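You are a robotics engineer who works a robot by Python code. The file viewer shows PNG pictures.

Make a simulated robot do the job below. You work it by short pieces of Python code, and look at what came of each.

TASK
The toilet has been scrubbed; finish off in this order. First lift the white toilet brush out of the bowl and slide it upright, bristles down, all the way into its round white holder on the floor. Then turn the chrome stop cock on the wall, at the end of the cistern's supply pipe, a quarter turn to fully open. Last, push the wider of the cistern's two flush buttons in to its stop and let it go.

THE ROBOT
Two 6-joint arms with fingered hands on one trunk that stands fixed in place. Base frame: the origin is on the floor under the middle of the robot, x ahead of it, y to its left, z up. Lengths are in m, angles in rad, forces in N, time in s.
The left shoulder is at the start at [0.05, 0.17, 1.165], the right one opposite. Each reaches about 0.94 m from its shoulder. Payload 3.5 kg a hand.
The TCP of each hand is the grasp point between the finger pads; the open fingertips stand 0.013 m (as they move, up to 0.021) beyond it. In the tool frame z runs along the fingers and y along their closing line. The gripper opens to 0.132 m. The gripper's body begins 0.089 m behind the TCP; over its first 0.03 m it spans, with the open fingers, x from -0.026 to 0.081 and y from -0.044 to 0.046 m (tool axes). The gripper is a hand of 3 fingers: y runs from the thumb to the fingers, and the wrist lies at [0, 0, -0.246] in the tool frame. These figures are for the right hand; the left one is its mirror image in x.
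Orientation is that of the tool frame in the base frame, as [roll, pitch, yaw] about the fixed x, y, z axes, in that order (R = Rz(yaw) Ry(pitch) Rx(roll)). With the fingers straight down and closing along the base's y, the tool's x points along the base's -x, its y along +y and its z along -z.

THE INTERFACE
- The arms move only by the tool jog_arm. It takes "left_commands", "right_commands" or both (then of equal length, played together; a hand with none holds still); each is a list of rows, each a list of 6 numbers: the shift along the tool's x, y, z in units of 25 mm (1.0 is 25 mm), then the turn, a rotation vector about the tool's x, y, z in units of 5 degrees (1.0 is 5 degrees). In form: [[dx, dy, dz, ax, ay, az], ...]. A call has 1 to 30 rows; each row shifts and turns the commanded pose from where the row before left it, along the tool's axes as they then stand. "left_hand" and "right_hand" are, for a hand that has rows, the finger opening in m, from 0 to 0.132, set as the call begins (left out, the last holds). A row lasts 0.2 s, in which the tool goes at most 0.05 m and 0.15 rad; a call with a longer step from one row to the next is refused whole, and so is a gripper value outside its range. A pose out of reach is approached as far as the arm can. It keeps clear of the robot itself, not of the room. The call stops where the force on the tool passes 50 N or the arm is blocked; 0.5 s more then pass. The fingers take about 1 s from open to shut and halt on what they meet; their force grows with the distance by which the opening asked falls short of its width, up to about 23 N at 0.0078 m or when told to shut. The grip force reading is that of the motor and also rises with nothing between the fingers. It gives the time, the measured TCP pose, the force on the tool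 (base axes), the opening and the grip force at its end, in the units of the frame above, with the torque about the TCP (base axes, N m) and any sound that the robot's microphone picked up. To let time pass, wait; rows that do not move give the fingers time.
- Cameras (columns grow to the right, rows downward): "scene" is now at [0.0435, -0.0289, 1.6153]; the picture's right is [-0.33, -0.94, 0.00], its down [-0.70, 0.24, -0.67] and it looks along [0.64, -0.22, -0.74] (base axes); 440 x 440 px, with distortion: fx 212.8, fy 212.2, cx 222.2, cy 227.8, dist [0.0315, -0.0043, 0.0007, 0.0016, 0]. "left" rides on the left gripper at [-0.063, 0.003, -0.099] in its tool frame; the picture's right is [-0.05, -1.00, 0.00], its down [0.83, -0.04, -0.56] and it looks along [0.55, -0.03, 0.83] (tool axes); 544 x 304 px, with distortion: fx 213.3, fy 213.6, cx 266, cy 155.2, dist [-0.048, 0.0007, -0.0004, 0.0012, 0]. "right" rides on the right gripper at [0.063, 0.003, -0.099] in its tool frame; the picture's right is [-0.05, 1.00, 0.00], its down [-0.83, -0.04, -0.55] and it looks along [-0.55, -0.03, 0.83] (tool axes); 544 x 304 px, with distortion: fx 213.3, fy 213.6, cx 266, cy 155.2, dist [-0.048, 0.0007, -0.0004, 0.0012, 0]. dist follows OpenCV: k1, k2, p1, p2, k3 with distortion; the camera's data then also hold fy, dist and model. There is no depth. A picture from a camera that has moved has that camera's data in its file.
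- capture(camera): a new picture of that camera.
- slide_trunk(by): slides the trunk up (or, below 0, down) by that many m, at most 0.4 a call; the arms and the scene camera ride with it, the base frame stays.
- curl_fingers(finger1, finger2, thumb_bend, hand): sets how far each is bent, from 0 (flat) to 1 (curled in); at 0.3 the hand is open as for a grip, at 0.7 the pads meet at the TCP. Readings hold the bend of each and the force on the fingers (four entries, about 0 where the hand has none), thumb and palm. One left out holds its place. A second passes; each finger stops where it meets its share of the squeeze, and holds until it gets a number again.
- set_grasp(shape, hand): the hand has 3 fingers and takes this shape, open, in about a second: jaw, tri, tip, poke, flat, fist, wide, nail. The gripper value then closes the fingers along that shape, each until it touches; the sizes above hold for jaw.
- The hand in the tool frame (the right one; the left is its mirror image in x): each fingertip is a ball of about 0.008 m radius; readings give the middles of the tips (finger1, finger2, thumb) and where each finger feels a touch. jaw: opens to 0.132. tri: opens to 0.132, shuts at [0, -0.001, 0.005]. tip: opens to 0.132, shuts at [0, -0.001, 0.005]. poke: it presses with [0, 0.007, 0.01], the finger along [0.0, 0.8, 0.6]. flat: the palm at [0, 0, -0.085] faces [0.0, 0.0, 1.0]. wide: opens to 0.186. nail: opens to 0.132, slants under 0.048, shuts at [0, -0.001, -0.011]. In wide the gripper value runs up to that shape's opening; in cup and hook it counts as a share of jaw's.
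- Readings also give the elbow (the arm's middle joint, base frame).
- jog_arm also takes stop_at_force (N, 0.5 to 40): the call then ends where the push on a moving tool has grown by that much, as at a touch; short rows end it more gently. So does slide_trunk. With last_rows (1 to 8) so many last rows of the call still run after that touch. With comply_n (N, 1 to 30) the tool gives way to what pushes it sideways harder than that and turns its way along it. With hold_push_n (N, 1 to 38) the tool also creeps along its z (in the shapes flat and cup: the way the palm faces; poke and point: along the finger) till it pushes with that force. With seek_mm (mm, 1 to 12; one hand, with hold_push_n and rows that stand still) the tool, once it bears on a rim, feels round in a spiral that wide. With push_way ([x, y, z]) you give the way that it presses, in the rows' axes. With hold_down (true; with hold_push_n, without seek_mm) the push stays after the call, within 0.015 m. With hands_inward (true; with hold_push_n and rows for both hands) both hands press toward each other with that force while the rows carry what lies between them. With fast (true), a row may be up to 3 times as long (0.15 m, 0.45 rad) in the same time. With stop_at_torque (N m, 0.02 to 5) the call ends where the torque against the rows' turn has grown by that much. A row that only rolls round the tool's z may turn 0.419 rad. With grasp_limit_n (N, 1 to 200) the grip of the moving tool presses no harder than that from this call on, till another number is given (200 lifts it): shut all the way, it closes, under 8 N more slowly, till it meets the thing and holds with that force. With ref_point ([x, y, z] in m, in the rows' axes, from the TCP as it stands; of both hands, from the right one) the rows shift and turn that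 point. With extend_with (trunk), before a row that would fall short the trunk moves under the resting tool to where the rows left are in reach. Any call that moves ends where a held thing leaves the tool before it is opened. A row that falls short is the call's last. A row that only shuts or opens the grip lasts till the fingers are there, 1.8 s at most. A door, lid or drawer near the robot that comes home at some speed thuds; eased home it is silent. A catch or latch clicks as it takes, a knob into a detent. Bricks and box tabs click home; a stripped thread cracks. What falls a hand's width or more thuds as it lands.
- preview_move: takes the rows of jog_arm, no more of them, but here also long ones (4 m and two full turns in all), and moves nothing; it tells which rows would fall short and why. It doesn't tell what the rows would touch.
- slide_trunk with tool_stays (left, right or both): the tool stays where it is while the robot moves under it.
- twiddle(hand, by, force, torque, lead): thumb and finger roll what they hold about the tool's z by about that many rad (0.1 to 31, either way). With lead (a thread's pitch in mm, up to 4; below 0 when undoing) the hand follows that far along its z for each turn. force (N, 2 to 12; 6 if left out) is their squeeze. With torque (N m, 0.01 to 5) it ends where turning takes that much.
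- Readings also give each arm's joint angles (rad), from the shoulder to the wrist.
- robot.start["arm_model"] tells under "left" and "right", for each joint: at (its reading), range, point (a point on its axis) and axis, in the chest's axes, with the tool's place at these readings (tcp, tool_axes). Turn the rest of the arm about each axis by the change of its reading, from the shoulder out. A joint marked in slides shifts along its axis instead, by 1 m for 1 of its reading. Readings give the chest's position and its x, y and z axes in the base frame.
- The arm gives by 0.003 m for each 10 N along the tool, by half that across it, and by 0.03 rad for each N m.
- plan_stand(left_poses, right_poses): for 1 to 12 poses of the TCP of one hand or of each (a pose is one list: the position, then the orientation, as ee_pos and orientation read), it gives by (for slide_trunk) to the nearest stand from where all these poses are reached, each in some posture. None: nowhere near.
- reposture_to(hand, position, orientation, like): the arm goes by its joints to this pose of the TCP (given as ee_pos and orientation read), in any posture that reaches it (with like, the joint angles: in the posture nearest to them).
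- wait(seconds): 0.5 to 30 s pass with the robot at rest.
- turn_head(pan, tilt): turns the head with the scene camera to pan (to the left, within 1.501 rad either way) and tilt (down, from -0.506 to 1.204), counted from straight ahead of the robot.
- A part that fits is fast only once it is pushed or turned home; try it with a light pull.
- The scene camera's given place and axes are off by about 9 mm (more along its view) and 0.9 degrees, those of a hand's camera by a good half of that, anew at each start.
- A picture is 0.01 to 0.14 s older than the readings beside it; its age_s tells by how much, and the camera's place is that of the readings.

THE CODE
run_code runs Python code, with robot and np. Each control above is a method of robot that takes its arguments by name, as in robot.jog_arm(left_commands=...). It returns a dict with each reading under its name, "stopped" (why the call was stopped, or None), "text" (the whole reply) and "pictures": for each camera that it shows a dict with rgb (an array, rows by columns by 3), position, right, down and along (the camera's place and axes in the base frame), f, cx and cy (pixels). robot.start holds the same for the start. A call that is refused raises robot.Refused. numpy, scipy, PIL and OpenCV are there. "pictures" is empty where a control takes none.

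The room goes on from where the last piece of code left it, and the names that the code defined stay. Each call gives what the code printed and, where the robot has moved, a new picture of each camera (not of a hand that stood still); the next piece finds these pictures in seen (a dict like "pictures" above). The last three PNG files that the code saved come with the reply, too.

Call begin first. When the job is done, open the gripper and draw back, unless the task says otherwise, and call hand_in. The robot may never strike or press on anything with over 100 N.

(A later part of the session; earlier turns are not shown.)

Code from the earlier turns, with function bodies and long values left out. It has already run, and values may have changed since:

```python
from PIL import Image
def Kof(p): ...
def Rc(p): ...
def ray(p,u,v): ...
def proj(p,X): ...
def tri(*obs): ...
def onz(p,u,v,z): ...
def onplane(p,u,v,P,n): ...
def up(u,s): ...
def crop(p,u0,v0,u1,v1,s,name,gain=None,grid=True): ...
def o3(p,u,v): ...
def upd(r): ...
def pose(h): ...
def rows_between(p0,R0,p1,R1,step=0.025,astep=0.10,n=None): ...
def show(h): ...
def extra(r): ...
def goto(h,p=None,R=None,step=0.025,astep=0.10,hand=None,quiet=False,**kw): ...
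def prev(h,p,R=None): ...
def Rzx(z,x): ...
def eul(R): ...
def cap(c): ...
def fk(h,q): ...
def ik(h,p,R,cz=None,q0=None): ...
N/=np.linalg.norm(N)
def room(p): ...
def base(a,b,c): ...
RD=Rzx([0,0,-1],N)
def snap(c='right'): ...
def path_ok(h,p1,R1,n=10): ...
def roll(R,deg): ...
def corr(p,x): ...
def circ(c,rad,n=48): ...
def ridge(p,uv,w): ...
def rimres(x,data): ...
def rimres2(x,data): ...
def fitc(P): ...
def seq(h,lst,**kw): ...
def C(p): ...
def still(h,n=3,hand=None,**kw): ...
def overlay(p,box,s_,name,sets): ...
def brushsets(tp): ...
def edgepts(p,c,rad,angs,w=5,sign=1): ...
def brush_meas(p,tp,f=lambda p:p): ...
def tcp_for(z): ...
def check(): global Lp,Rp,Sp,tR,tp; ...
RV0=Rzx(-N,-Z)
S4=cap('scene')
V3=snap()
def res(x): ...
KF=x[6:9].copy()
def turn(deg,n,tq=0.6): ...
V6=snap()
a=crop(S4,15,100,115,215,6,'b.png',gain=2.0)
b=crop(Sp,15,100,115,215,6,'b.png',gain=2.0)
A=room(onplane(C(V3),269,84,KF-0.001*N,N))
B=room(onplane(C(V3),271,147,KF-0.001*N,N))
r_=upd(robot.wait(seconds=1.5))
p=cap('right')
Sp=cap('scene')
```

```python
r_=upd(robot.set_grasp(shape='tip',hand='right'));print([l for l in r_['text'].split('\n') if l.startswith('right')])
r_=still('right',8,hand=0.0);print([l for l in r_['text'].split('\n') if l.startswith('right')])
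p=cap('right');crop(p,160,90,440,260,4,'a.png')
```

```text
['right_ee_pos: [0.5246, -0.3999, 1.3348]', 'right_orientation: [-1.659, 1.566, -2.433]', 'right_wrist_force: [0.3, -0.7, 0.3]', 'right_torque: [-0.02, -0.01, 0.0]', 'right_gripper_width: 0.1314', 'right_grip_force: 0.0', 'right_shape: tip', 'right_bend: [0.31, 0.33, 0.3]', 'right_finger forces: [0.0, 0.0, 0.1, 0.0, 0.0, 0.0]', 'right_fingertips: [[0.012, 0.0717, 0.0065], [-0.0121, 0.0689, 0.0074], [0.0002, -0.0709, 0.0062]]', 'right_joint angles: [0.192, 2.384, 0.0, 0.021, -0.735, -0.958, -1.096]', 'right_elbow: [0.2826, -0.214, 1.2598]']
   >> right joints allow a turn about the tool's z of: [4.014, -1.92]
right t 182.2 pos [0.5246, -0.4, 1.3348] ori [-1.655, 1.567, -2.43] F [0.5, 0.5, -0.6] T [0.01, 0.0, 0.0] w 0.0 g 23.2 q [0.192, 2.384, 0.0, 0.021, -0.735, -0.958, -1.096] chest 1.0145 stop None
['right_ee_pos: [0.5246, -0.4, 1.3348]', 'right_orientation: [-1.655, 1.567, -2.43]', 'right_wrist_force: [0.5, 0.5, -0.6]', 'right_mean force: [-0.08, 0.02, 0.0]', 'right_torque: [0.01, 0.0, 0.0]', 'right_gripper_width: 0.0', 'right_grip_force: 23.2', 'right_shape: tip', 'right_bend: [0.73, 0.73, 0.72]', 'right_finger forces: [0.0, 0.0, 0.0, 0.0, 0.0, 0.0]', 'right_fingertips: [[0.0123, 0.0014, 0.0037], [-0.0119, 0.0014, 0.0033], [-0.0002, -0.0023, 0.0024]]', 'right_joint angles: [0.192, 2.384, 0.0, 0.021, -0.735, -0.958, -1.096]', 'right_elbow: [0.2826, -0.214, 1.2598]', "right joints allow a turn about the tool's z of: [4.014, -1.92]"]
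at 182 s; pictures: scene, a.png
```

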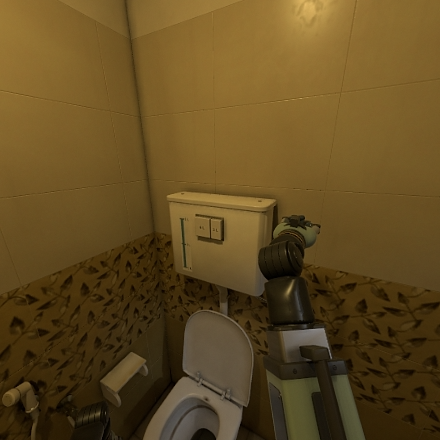

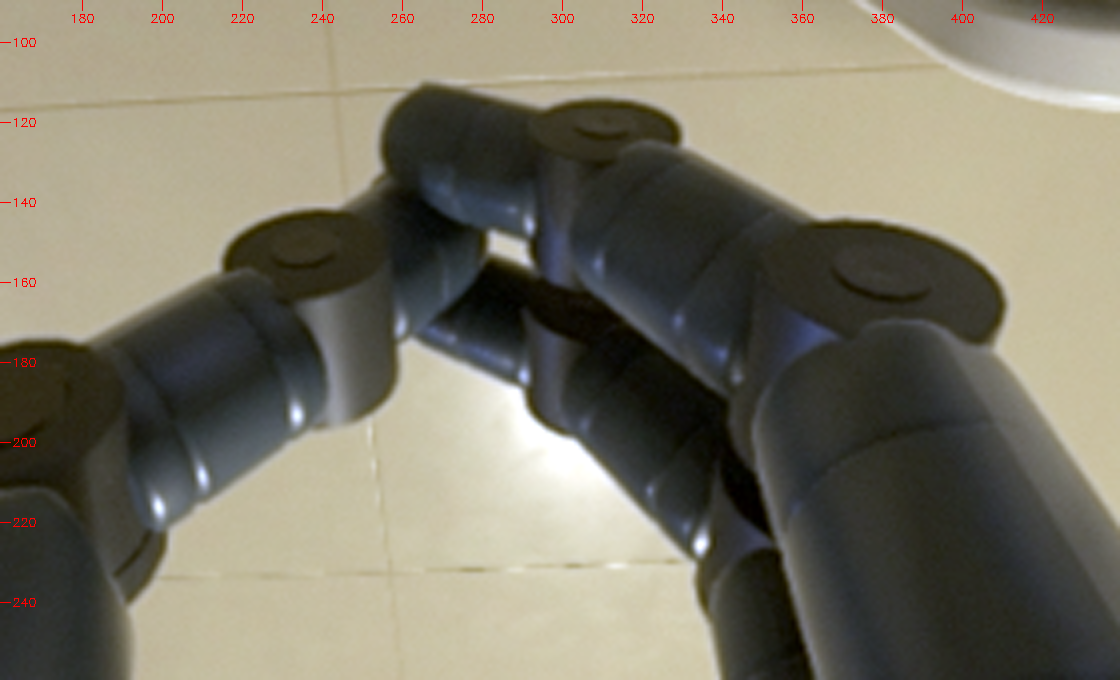

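```python
seq('right',[(base(0.66,0.22,1.31),RV0),(base(0.48,0.24,1.245),RV0)],step=0.02);still('right',2)
K1=snap()
seq('right',[(base(0.40,0.21,1.235),RV0)],step=0.015);still('right',2)
K2=snap()
crop(K1,230,0,430,160,5,'a.png');crop(K2,160,0,360,180,5,'b.png')
```

```text
>> right joints allow a turn about the tool's z of: [3.84, -2.094]
right t 186.3 pos [0.5656, -0.3099, 1.311] ori [2.444, 1.566, 1.667] F [-0.4, -0.6, 0.4] T [0.0, 0.03, 0.0] w 0.0 g 22.5 q [-0.096, 2.286, 0.0, 0.033, -1.065, -1.066, -0.848] chest 1.0145 stop None
   >> right joints allow a turn about the tool's z of: [3.491, -2.443]
right t 189.1 pos [0.6784, -0.1657, 1.2442] ori [2.401, 1.569, 1.625] F [0.5, -0.5, 0.3] T [0.0, 0.02, 0.05] w 0.0 g 23.1 q [-0.374, 2.014, 0.0, 0.117, -1.379, -1.194, -0.478] chest 1.0145 stop None
   >> right joints allow a turn about the tool's z of: [3.491, -2.443]
right t 189.6 pos [0.6786, -0.1655, 1.2441] ori [2.511, 1.565, 1.736] F [-0.1, 0.4, 0.4] T [0.01, 0.02, 0.0] w 0.0 g 22.8 q [-0.374, 2.014, 0.0, 0.117, -1.377, -1.192, -0.478] chest 1.0145 stop None
   >> right joints allow a turn about the tool's z of: [3.316, -2.618]
right t 191.5 pos [0.7538, -0.1301, 1.2325] ori [-1.413, 1.567, -2.191] F [-0.7, 0.5, 0.5] T [-0.03, -0.03, -0.02] w 0.0 g 23.0 q [-0.382, 1.941, 0.0, 0.19, -1.415, -1.189, -0.405] chest 1.0145 stop None
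   >> right joints allow a turn about the tool's z of: [3.316, -2.618]
right t 192.3 pos [0.7542, -0.1297, 1.2325] ori [-0.341, 1.563, -1.116] F [-0.2, 0.8, -0.3] T [0.01, -0.01, -0.01] w 0.0 g 23.1 q [-0.382, 1.937, 0.0, 0.19, -1.421, -1.183, -0.396] chest 1.0145 stop None
at 192 s; pictures: scene, right, a.png, b.png
```

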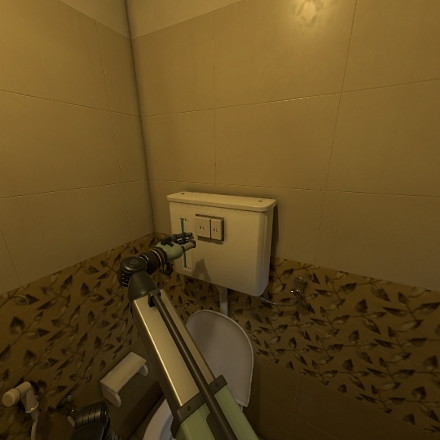

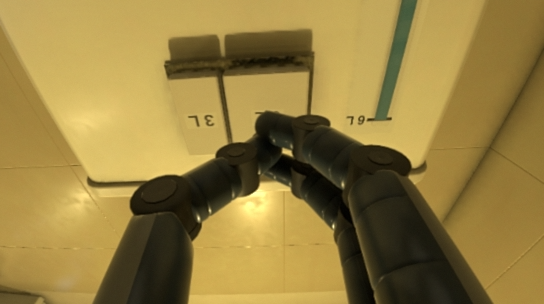

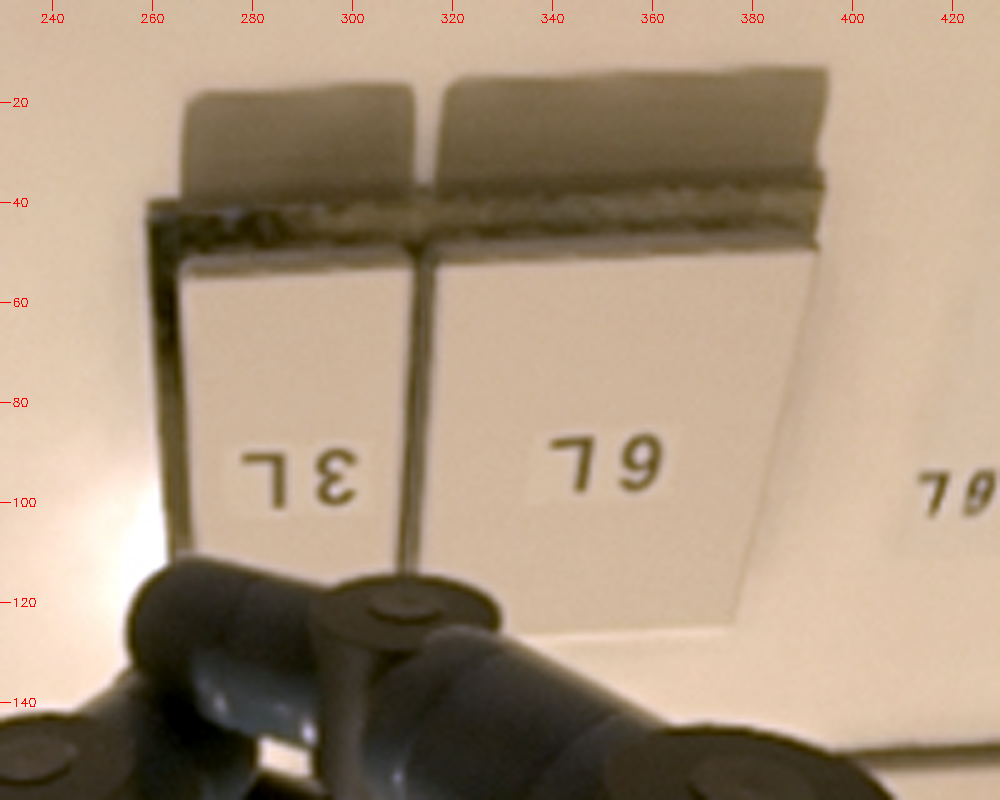

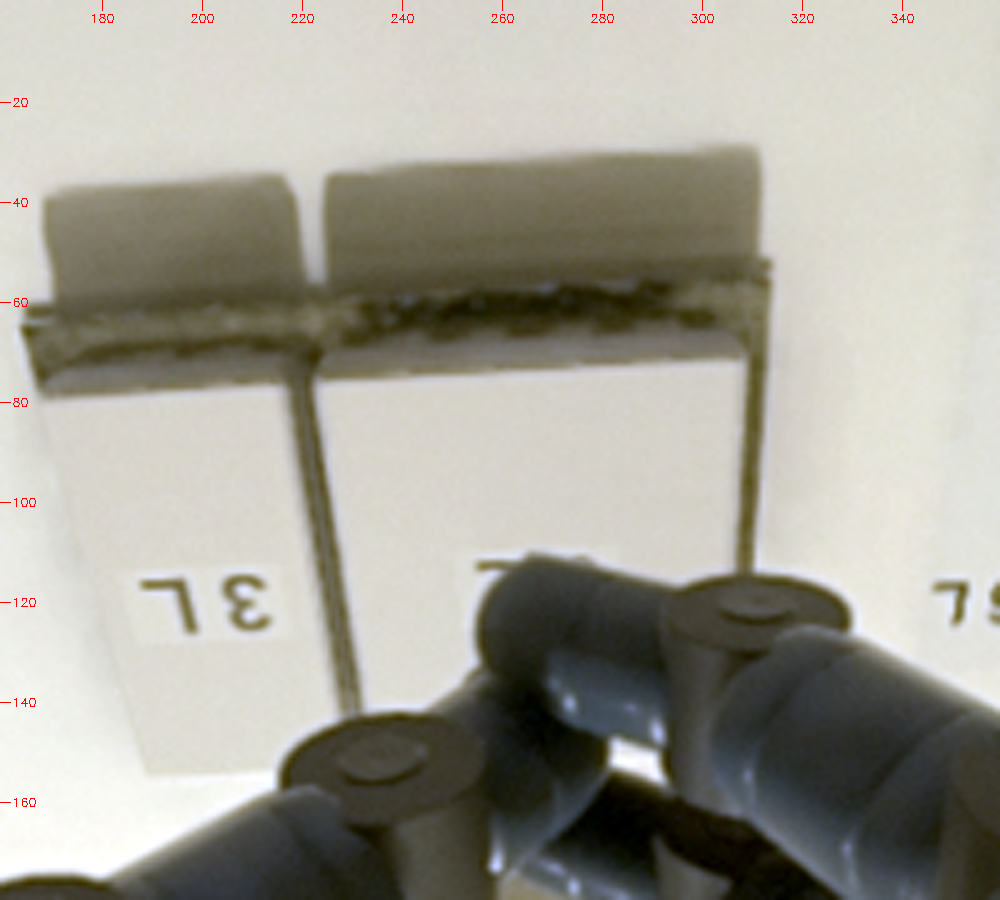

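```python
pts={'3 label':((297,95),(209.5,120)),'L corner':((286,91),(196,116.3)),'wide BR':((316.5,52.5),(223,75.7)),'wide BL':((392.5,49.5),(308.5,71.3)),'narrow BR':((265.5,55),(168.3,79.5)),'frame BL':((393.7,37),(313.7,55.5)),'frame BR':((258.8,42),(164,64.5))}
for k,(a,b) in pts.items():
    X=tri((C(K1),*a),(C(K2),*b));print(k,room(X[0]),X[1])
Pb=tri((C(K1),297,95),(C(K2),209.5,120))[0]
print('wide TL',room(onplane(C(K1),376.5,124,Pb,N)),'label',room(onplane(C(K1),351,92.5,Pb,N)))
print('gauge label',room(tri((C(K1),419.5,94.5),(C(K2),353.5,116.5))[0]))
```

```text
3 label [0.451  0.1383 1.2498] [0.0002, 0.0002]
L corner [0.4614 0.1396 1.2451] [0.0002, 0.0002]
wide BR [0.4343 0.1345 1.2145] [0.0001, 0.0001]
wide BL [0.3679 0.1347 1.2145] [0.0001, 0.0001]
narrow BR [0.4786 0.1341 1.2145] [0.0003, 0.0003]
frame BL [0.3617 0.1204 1.2059] [0.0001, 0.0001]
frame BR [0.4841 0.1222 1.205 ] [0.0003, 0.0003]
wide TL [0.3685 0.1383 1.2841] label [0.4002 0.1383 1.2501]
gauge label [0.3206 0.121  1.2607]
at 192 s; pictures: none, as the robot has not moved
```

```python
seq('right',[(base(0.399,0.18,1.249),RV0)],step=0.01)
goto('right',base(0.399,0.160,1.249),RV0,step=0.004,stop_at_force=2);r_=still('right',3)
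print(room(pose('right')[0]),r_['right_fingertips'])
K3=snap();Sb=cap('scene');Lb=cap('left')
crop(K3,130,40,400,260,4,'a.png');crop(Sb,160,195,260,285,9,'b.png')
```

```text
>> right joints allow a turn about the tool's z of: [3.316, -2.443]
right t 195.6 pos [0.7759, -0.1524, 1.2516] ori [-1.469, 1.566, -2.245] F [0.2, 0.6, -0.2] T [-0.01, 0.02, -0.01] w 0.0 g 22.7 q [-0.333, 1.958, 0.0, 0.208, -1.386, -1.147, -0.433] chest 1.0145 stop None
   >> right joints allow a turn about the tool's z of: [3.316, -2.443]
right t 197.4 pos [0.7917, -0.1651, 1.2488] ori [2.622, 1.566, 1.847] F [0.1, 0.0, -0.3] T [0.03, 0.0, 0.0] w 0.0 g 23.2 q [-0.304, 1.948, 0.0, 0.218, -1.374, -1.119, -0.422] chest 1.0145 stop None
   >> right joints allow a turn about the tool's z of: [3.316, -2.443]
right t 198.1 pos [0.7921, -0.1651, 1.2489] ori [2.663, 1.568, 1.89] F [-0.6, -0.4, -0.1] T [-0.02, 0.03, 0.0] w 0.0 g 23.0 q [-0.304, 1.948, 0.0, 0.218, -1.374, -1.119, -0.422] chest 1.0145 stop None
[0.3987 0.1594 1.2489] [[0.0123, 0.0014, 0.0037], [-0.0119, 0.0014, 0.0033], [-0.0002, -0.0023, 0.0024]]
at 198 s; pictures: scene, right, a.png, b.png
```

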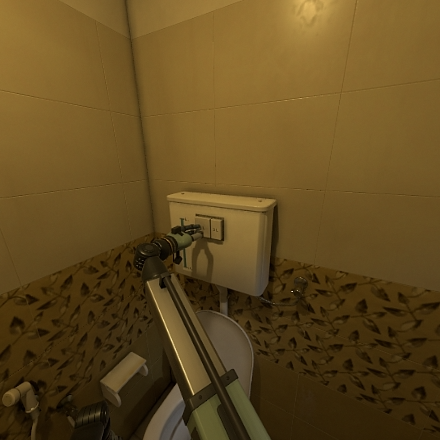

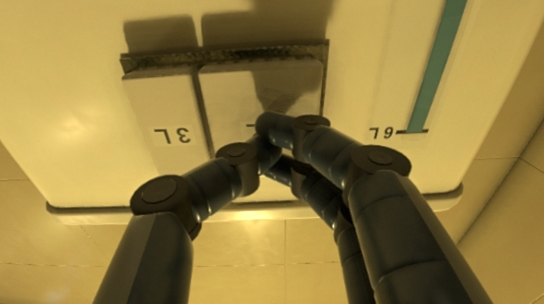

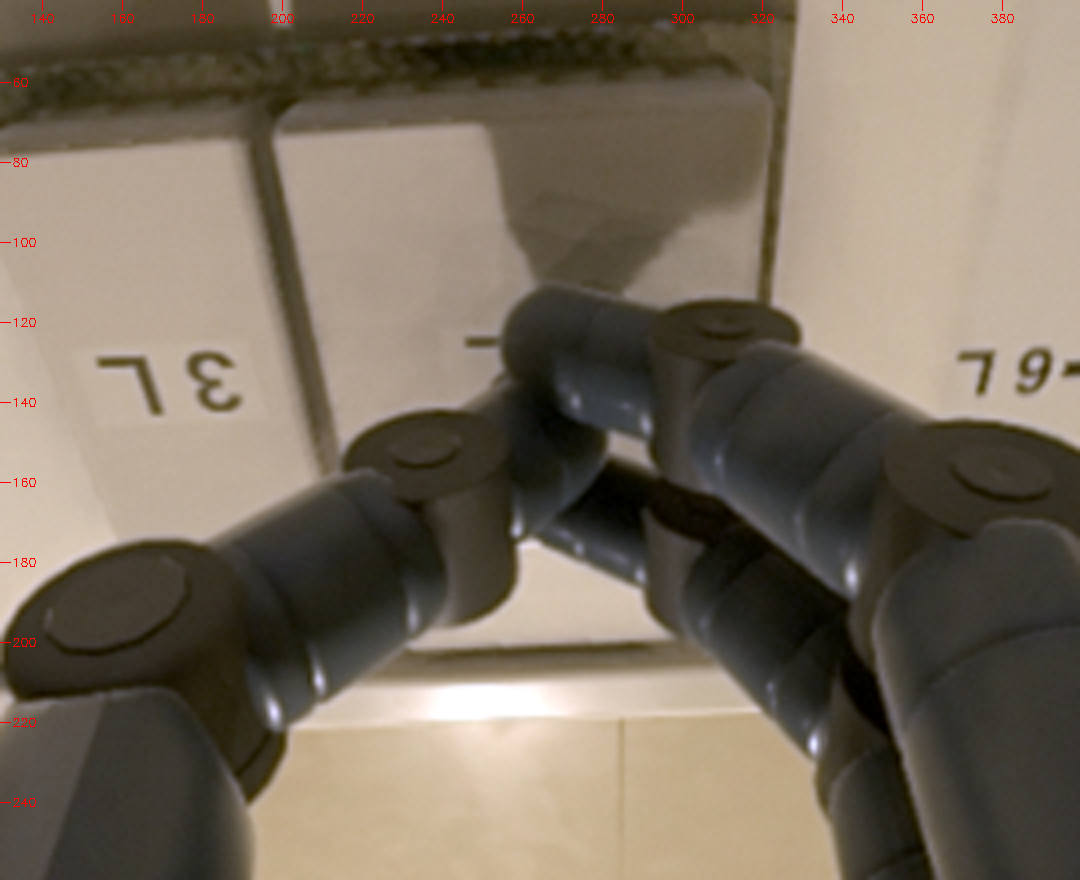

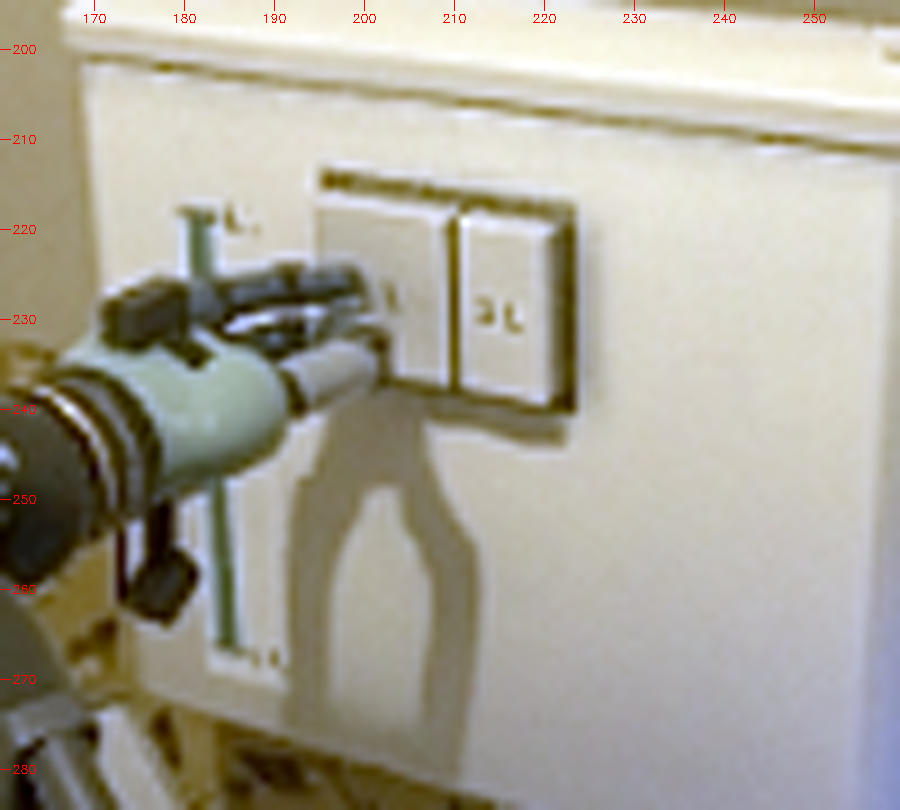

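```python
def push(mm):
    r=upd(robot.jog_arm(right_commands=[[0,0,mm/25,0,0,0],[0]*6,[0]*6]))
    f=np.array(r['right_mean force'])@N
    print(r['time'],room(pose('right')[0]),'F',round(f,1),r['right_mean force'],r['right_finger forces'],[t[2] for t in r['right_fingertips']],r['stopped'])
    for ln in r['text'].split('\n'):
        if 'sound' in ln.lower() or 'heard' in ln.lower(): print('  >>',ln)
    return f,r
f,r_=push(8);tot=8
while f<20 and tot<36 and not r_['stopped']:
    f,r_=push(2.5);tot+=2.5
print(tot);extra(r_)
K4=snap();crop(K4,130,30,450,250,3,'a.png')
```

```text
201.0 [0.3975 0.1517 1.2478] F -0.5 [0.53, -0.15, 0.09] [0.0, 0.0, 0.0, 0.0, 0.0, 0.0] [0.0037, 0.0033, 0.0024] None
201.7 [0.3971 0.1485 1.2487] F 0.2 [0.16, 0.49, -0.16] [0.1, 0.1, 0.0, 0.1, 0.1, 0.0] [0.0037, 0.0033, 0.0024] None
202.4 [0.3983 0.1473 1.2496] F 2.1 [-1.69, 1.33, -0.79] [0.0, 0.0, 0.0, 0.0, 0.0, 0.0] [0.0037, 0.0033, 0.0024] None
203.1 [0.3967 0.1449 1.2481] F 4.0 [-2.92, 2.71, -1.5] [0.0, 0.0, 0.1, 0.0, 0.0, 0.0] [0.0037, 0.0033, 0.0024] None
203.8 [0.3971 0.1445 1.2495] F 5.3 [-4.22, 3.25, -1.08] [0.1, 0.0, 0.0, 0.0, 0.0, 0.1] [0.0037, 0.0033, 0.0024] None
204.5 [0.3989 0.1418 1.2484] F 5.7 [-4.14, 3.95, -1.75] [0.0, 0.0, 0.1, 0.0, 0.0, 0.0] [0.0037, 0.0033, 0.0024] None
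205.2 [0.3974 0.1409 1.2476] F 7.4 [-5.62, 4.77, 0.0] [0.1, 0.0, 0.1, 0.0, 0.1, 0.0] [0.003, 0.0031, 0.0024] None
  >> heard: click
205.9 [0.3976 0.1393 1.2479] F 9.0 [-7.22, 5.53, -0.01] [0.1, 0.0, 0.0, 0.1, 0.1, 0.0] [0.003, 0.0031, 0.0024] None
206.6 [0.3962 0.1379 1.2486] F 10.6 [-8.49, 6.55, 0.17] [0.0, 0.0, 0.0, 0.1, 0.1, 0.0] [0.003, 0.0031, 0.0024] None
207.3 [0.3961 0.1378 1.2486] F 14.6 [-11.95, 8.64, -0.04] [0.0, 0.1, 0.1, 0.0, 0.0, 0.0] [0.003, 0.0031, 0.0024] None
208.0 [0.396  0.1376 1.2487] F 19.1 [-15.38, 11.64, -0.26] [0.0, 0.1, 0.1, 0.0, 0.0, 0.0] [0.0034, 0.0031, 0.0024] None
208.7 [0.3958 0.1375 1.2487] F 23.2 [-18.64, 14.11, -0.08] [0.0, 0.0, 0.0, 0.0, 0.1, 0.1] [0.0034, 0.0031, 0.0006] None
35.5
   >> right joints allow a turn about the tool's z of: [3.316, -2.443]
at 209 s; pictures: scene, right, a.png
```

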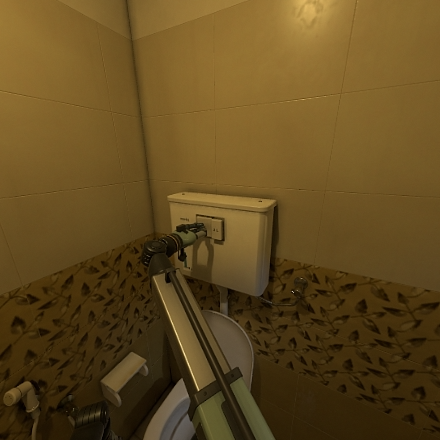

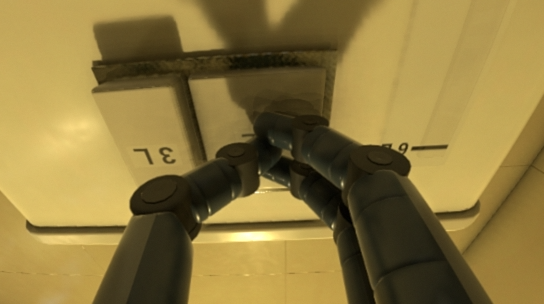

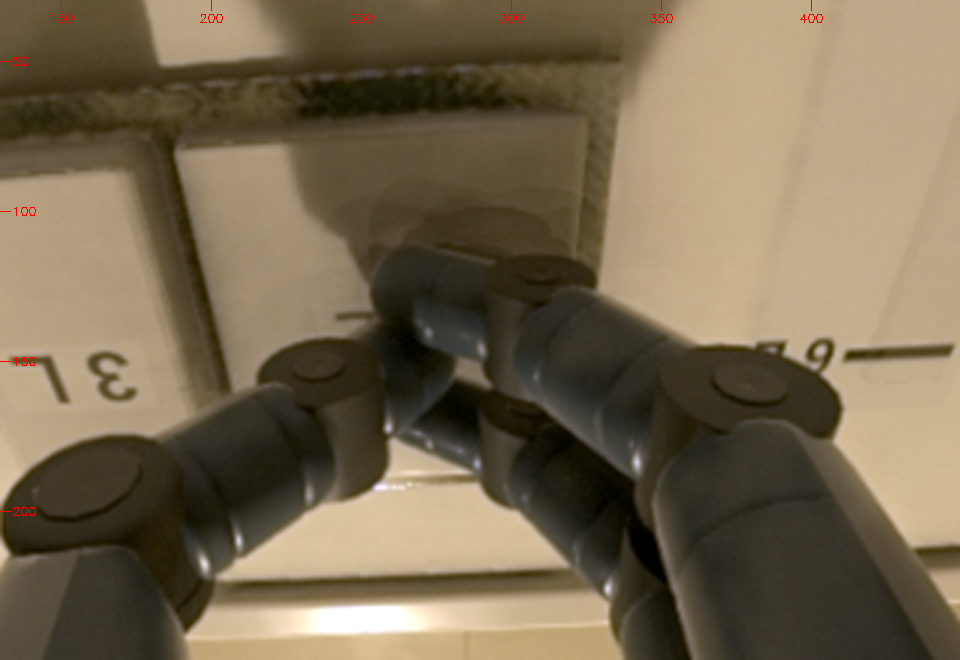

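```python
r_=upd(robot.jog_arm(right_commands=[[0,0,-0.3,0,0,0]]*10));extra(r_);show('right')
goto('right',base(0.47,0.24,1.245),RV0,step=0.015)
K5=snap();Sa=cap('scene');La=cap('left')
r_=upd(robot.wait(seconds=15));extra(r_)
K6=snap();Sc=cap('scene')
Image.fromarray(np.vstack([K1['rgb'],K5['rgb'],K6['rgb']])).save('a.png')
Image.fromarray(np.hstack([crop(p,160,195,260,285,5,'b.png') for p in (Sa,Sc)])).save('b.png')
```

```text
>> right joints allow a turn about the tool's z of: [3.316, -2.443]
right t 211.2 pos [0.7643, -0.1376, 1.2483] ori [2.675, 1.57, 1.902] F [0.2, -0.6, -0.2] T [-0.02, 0.03, 0.03] w 0.0 g 23.3 q [-0.363, 1.96, 0.0, 0.202, -1.395, -1.175, -0.422] chest 1.015 stop None
   >> right joints allow a turn about the tool's z of: [3.491, -2.443]
right t 212.9 pos [0.6836, -0.1575, 1.2459] ori [2.633, 1.568, 1.861] F [0.1, -0.3, -0.9] T [0.01, -0.02, 0.01] w 0.0 g 22.7 q [-0.384, 2.011, 0.0, 0.126, -1.384, -1.201, -0.473] chest 1.015 stop None
at 228 s; pictures: scene, right, a.png, b.png
```

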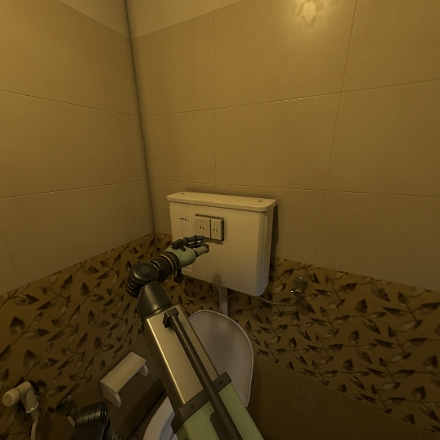

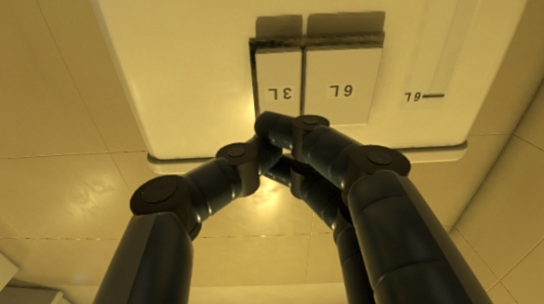

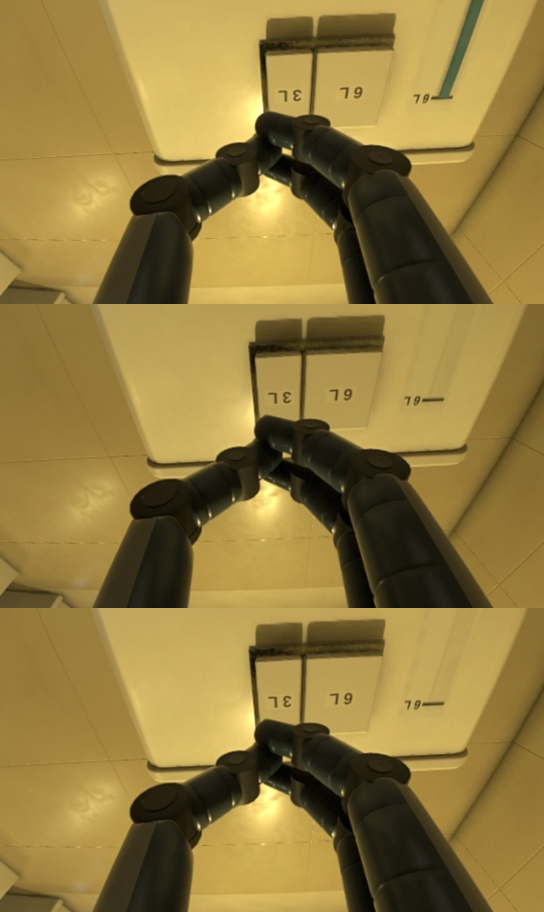

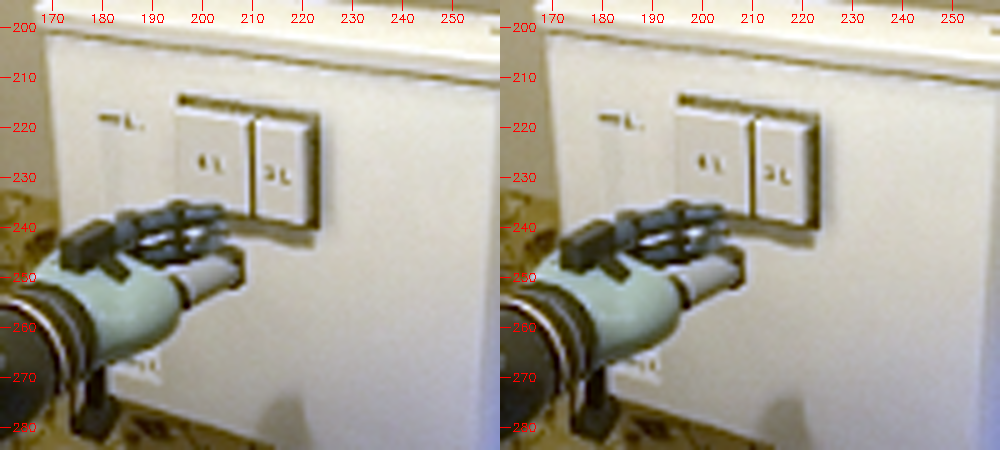

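```python
seq('right',[(base(0.62,0.35,0.93),RD)],step=0.02,astep=0.08)
upd(robot.set_grasp(shape='jaw',hand='right'));still('right',3,hand=0.132)
upd(robot.turn_head(pan=-0.45,tilt=0.65))
Sa=cap('scene')
r_=upd(robot.wait(seconds=20));extra(r_)
Sc=cap('scene');Lc=cap('left');Rq=cap('right')
uv=proj(Sa,base(0.40,0.13,1.17)).astype(int)
Image.fromarray(np.hstack([crop(p,uv[0]-50,uv[1]-45,uv[0]+50,uv[1]+50,6,'a.png') for p in (Sa,Sc)])).save('a.png')
uv=proj(Sc,KF).astype(int);crop(Sc,uv[0]-25,uv[1]-25,uv[0]+25,uv[1]+25,12,'b.png')
Image.fromarray(np.vstack([Lc['rgb'],Rq['rgb']])).resize((1088,1216),Image.LANCZOS).save('c.png')
```

```text
>> right joints allow a turn about the tool's z of: [3.84, -2.094]
right t 235.0 pos [0.5019, -0.1902, 0.927] ori [3.141, 0.001, 2.366] F [-0.3, -0.2, 0.3] T [-0.06, -0.01, 0.0] w 0.0 g 23.0 q [0.045, 1.909, 0.0, 0.059, 0.002, -1.908, -0.841] chest 1.0151 stop None
   >> right joints allow a turn about the tool's z of: [3.84, -2.094]
right t 236.7 pos [0.5019, -0.1903, 0.9272] ori [3.139, 0.003, 2.366] F [0.9, 0.8, 0.4] T [0.01, -0.01, 0.01] w 0.1316 g 0.0 q [0.045, 1.909, 0.0, 0.059, -0.002, -1.906, -0.84] chest 1.015 stop None
at 258 s; pictures: scene, right, a.png, b.png, c.png
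```

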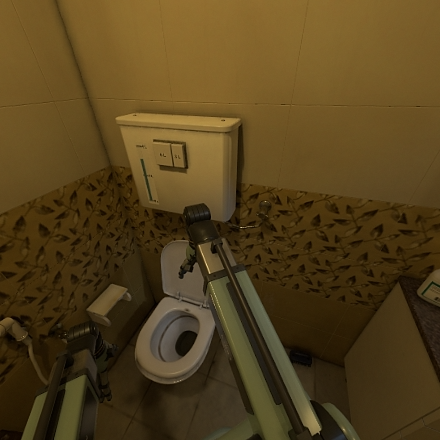

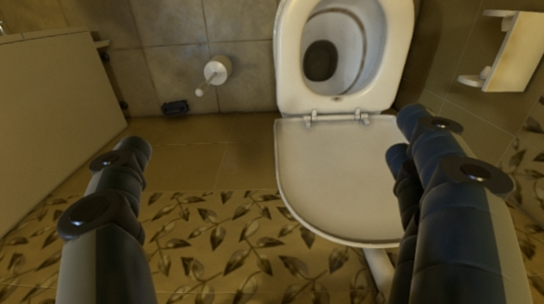

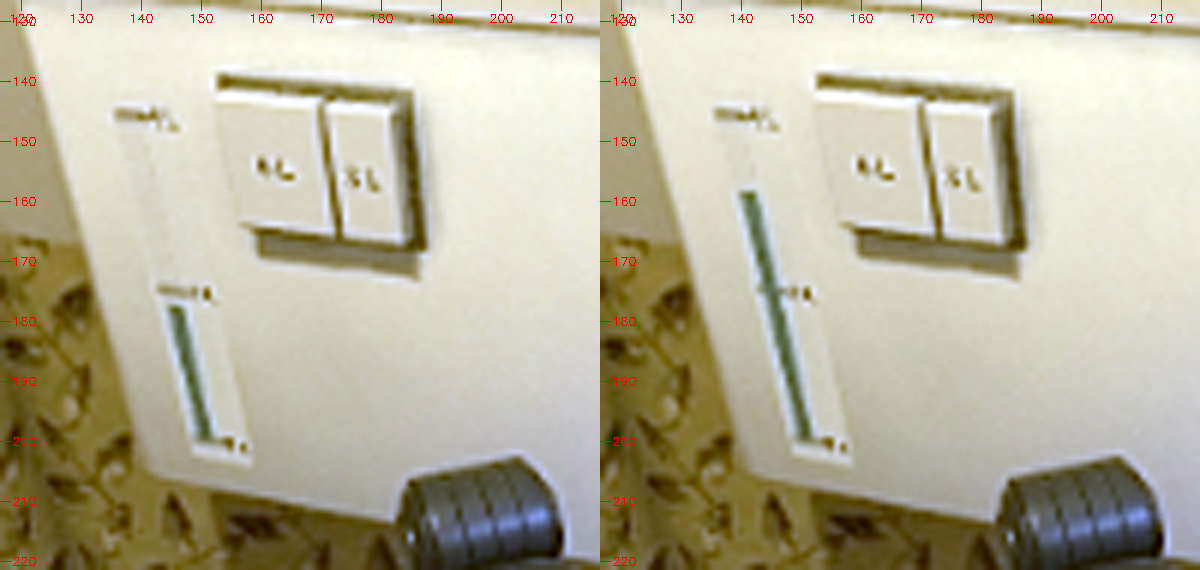

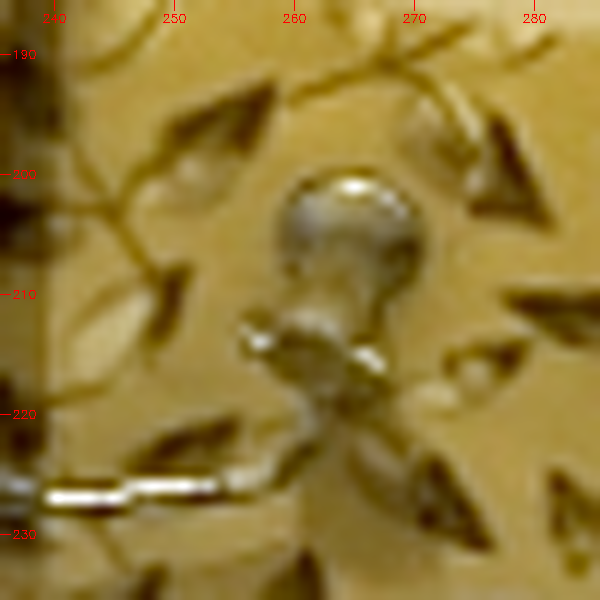

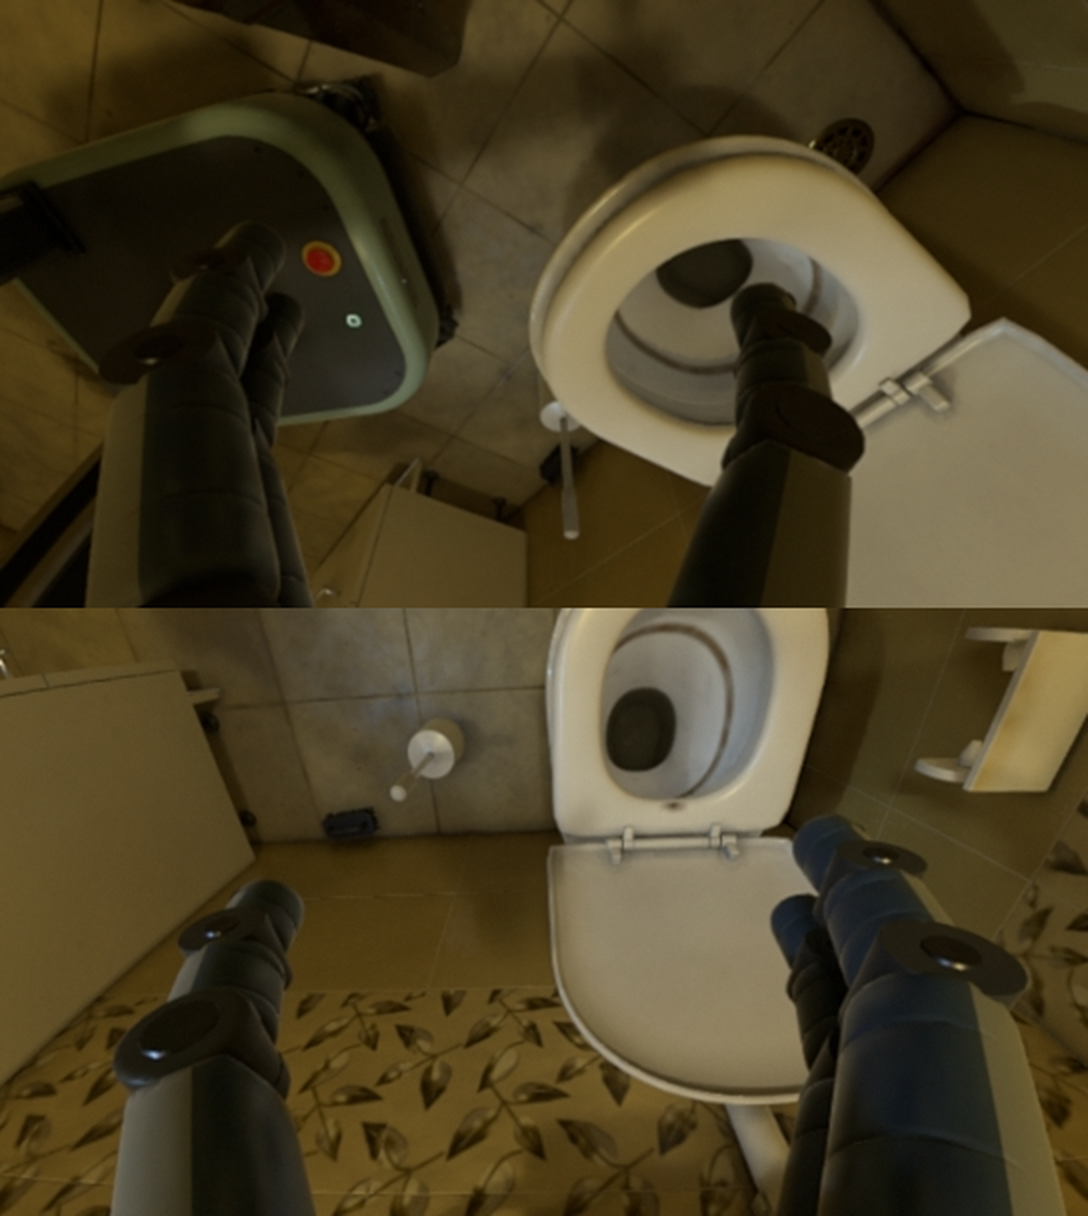

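```python
r_=upd(robot.wait(seconds=20));extra(r_)
Sc=cap('scene');uv=proj(Sc,base(0.40,0.13,1.17)).astype(int);crop(Sc,uv[0]-50,uv[1]-45,uv[0]+50,uv[1]+50,6,'a.png');show('right');show('left')
```

```text
right t 277.9 pos [0.5019, -0.1903, 0.9272] ori [3.139, 0.003, 2.366] F [-0.5, 0.8, -0.4] T [-0.05, 0.0, 0.01] w 0.1316 g 0.1 q [0.045, 1.909, 0.0, 0.059, -0.002, -1.906, -0.84] chest 1.015 stop None
left t 277.9 pos [0.4988, 0.171, 0.6393] ori [-3.139, 0.001, -1.824] F [-0.2, -0.3, -0.5] T [0.02, -0.02, -0.02] w 0.1318 g 0.1 q [0.002, 1.293, 0.0, 0.045, -0.002, -1.29, 2.887] chest 1.015 stop None
at 278 s; pictures: scene, a.png
```

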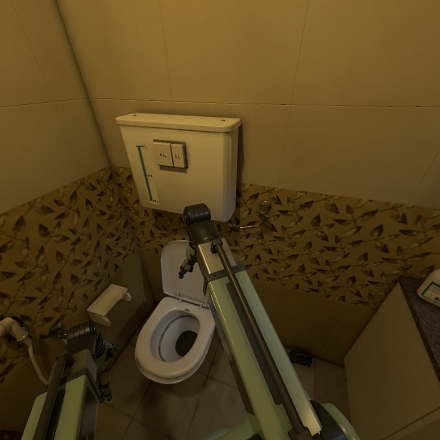

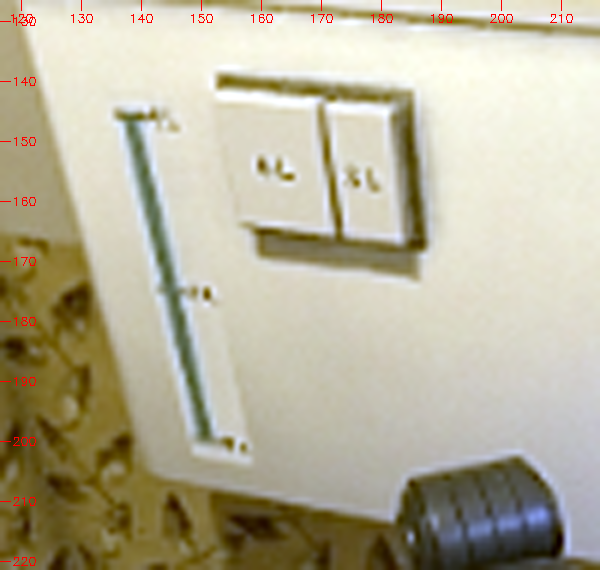

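Request:
hand_in()

```text
Handed in.
```

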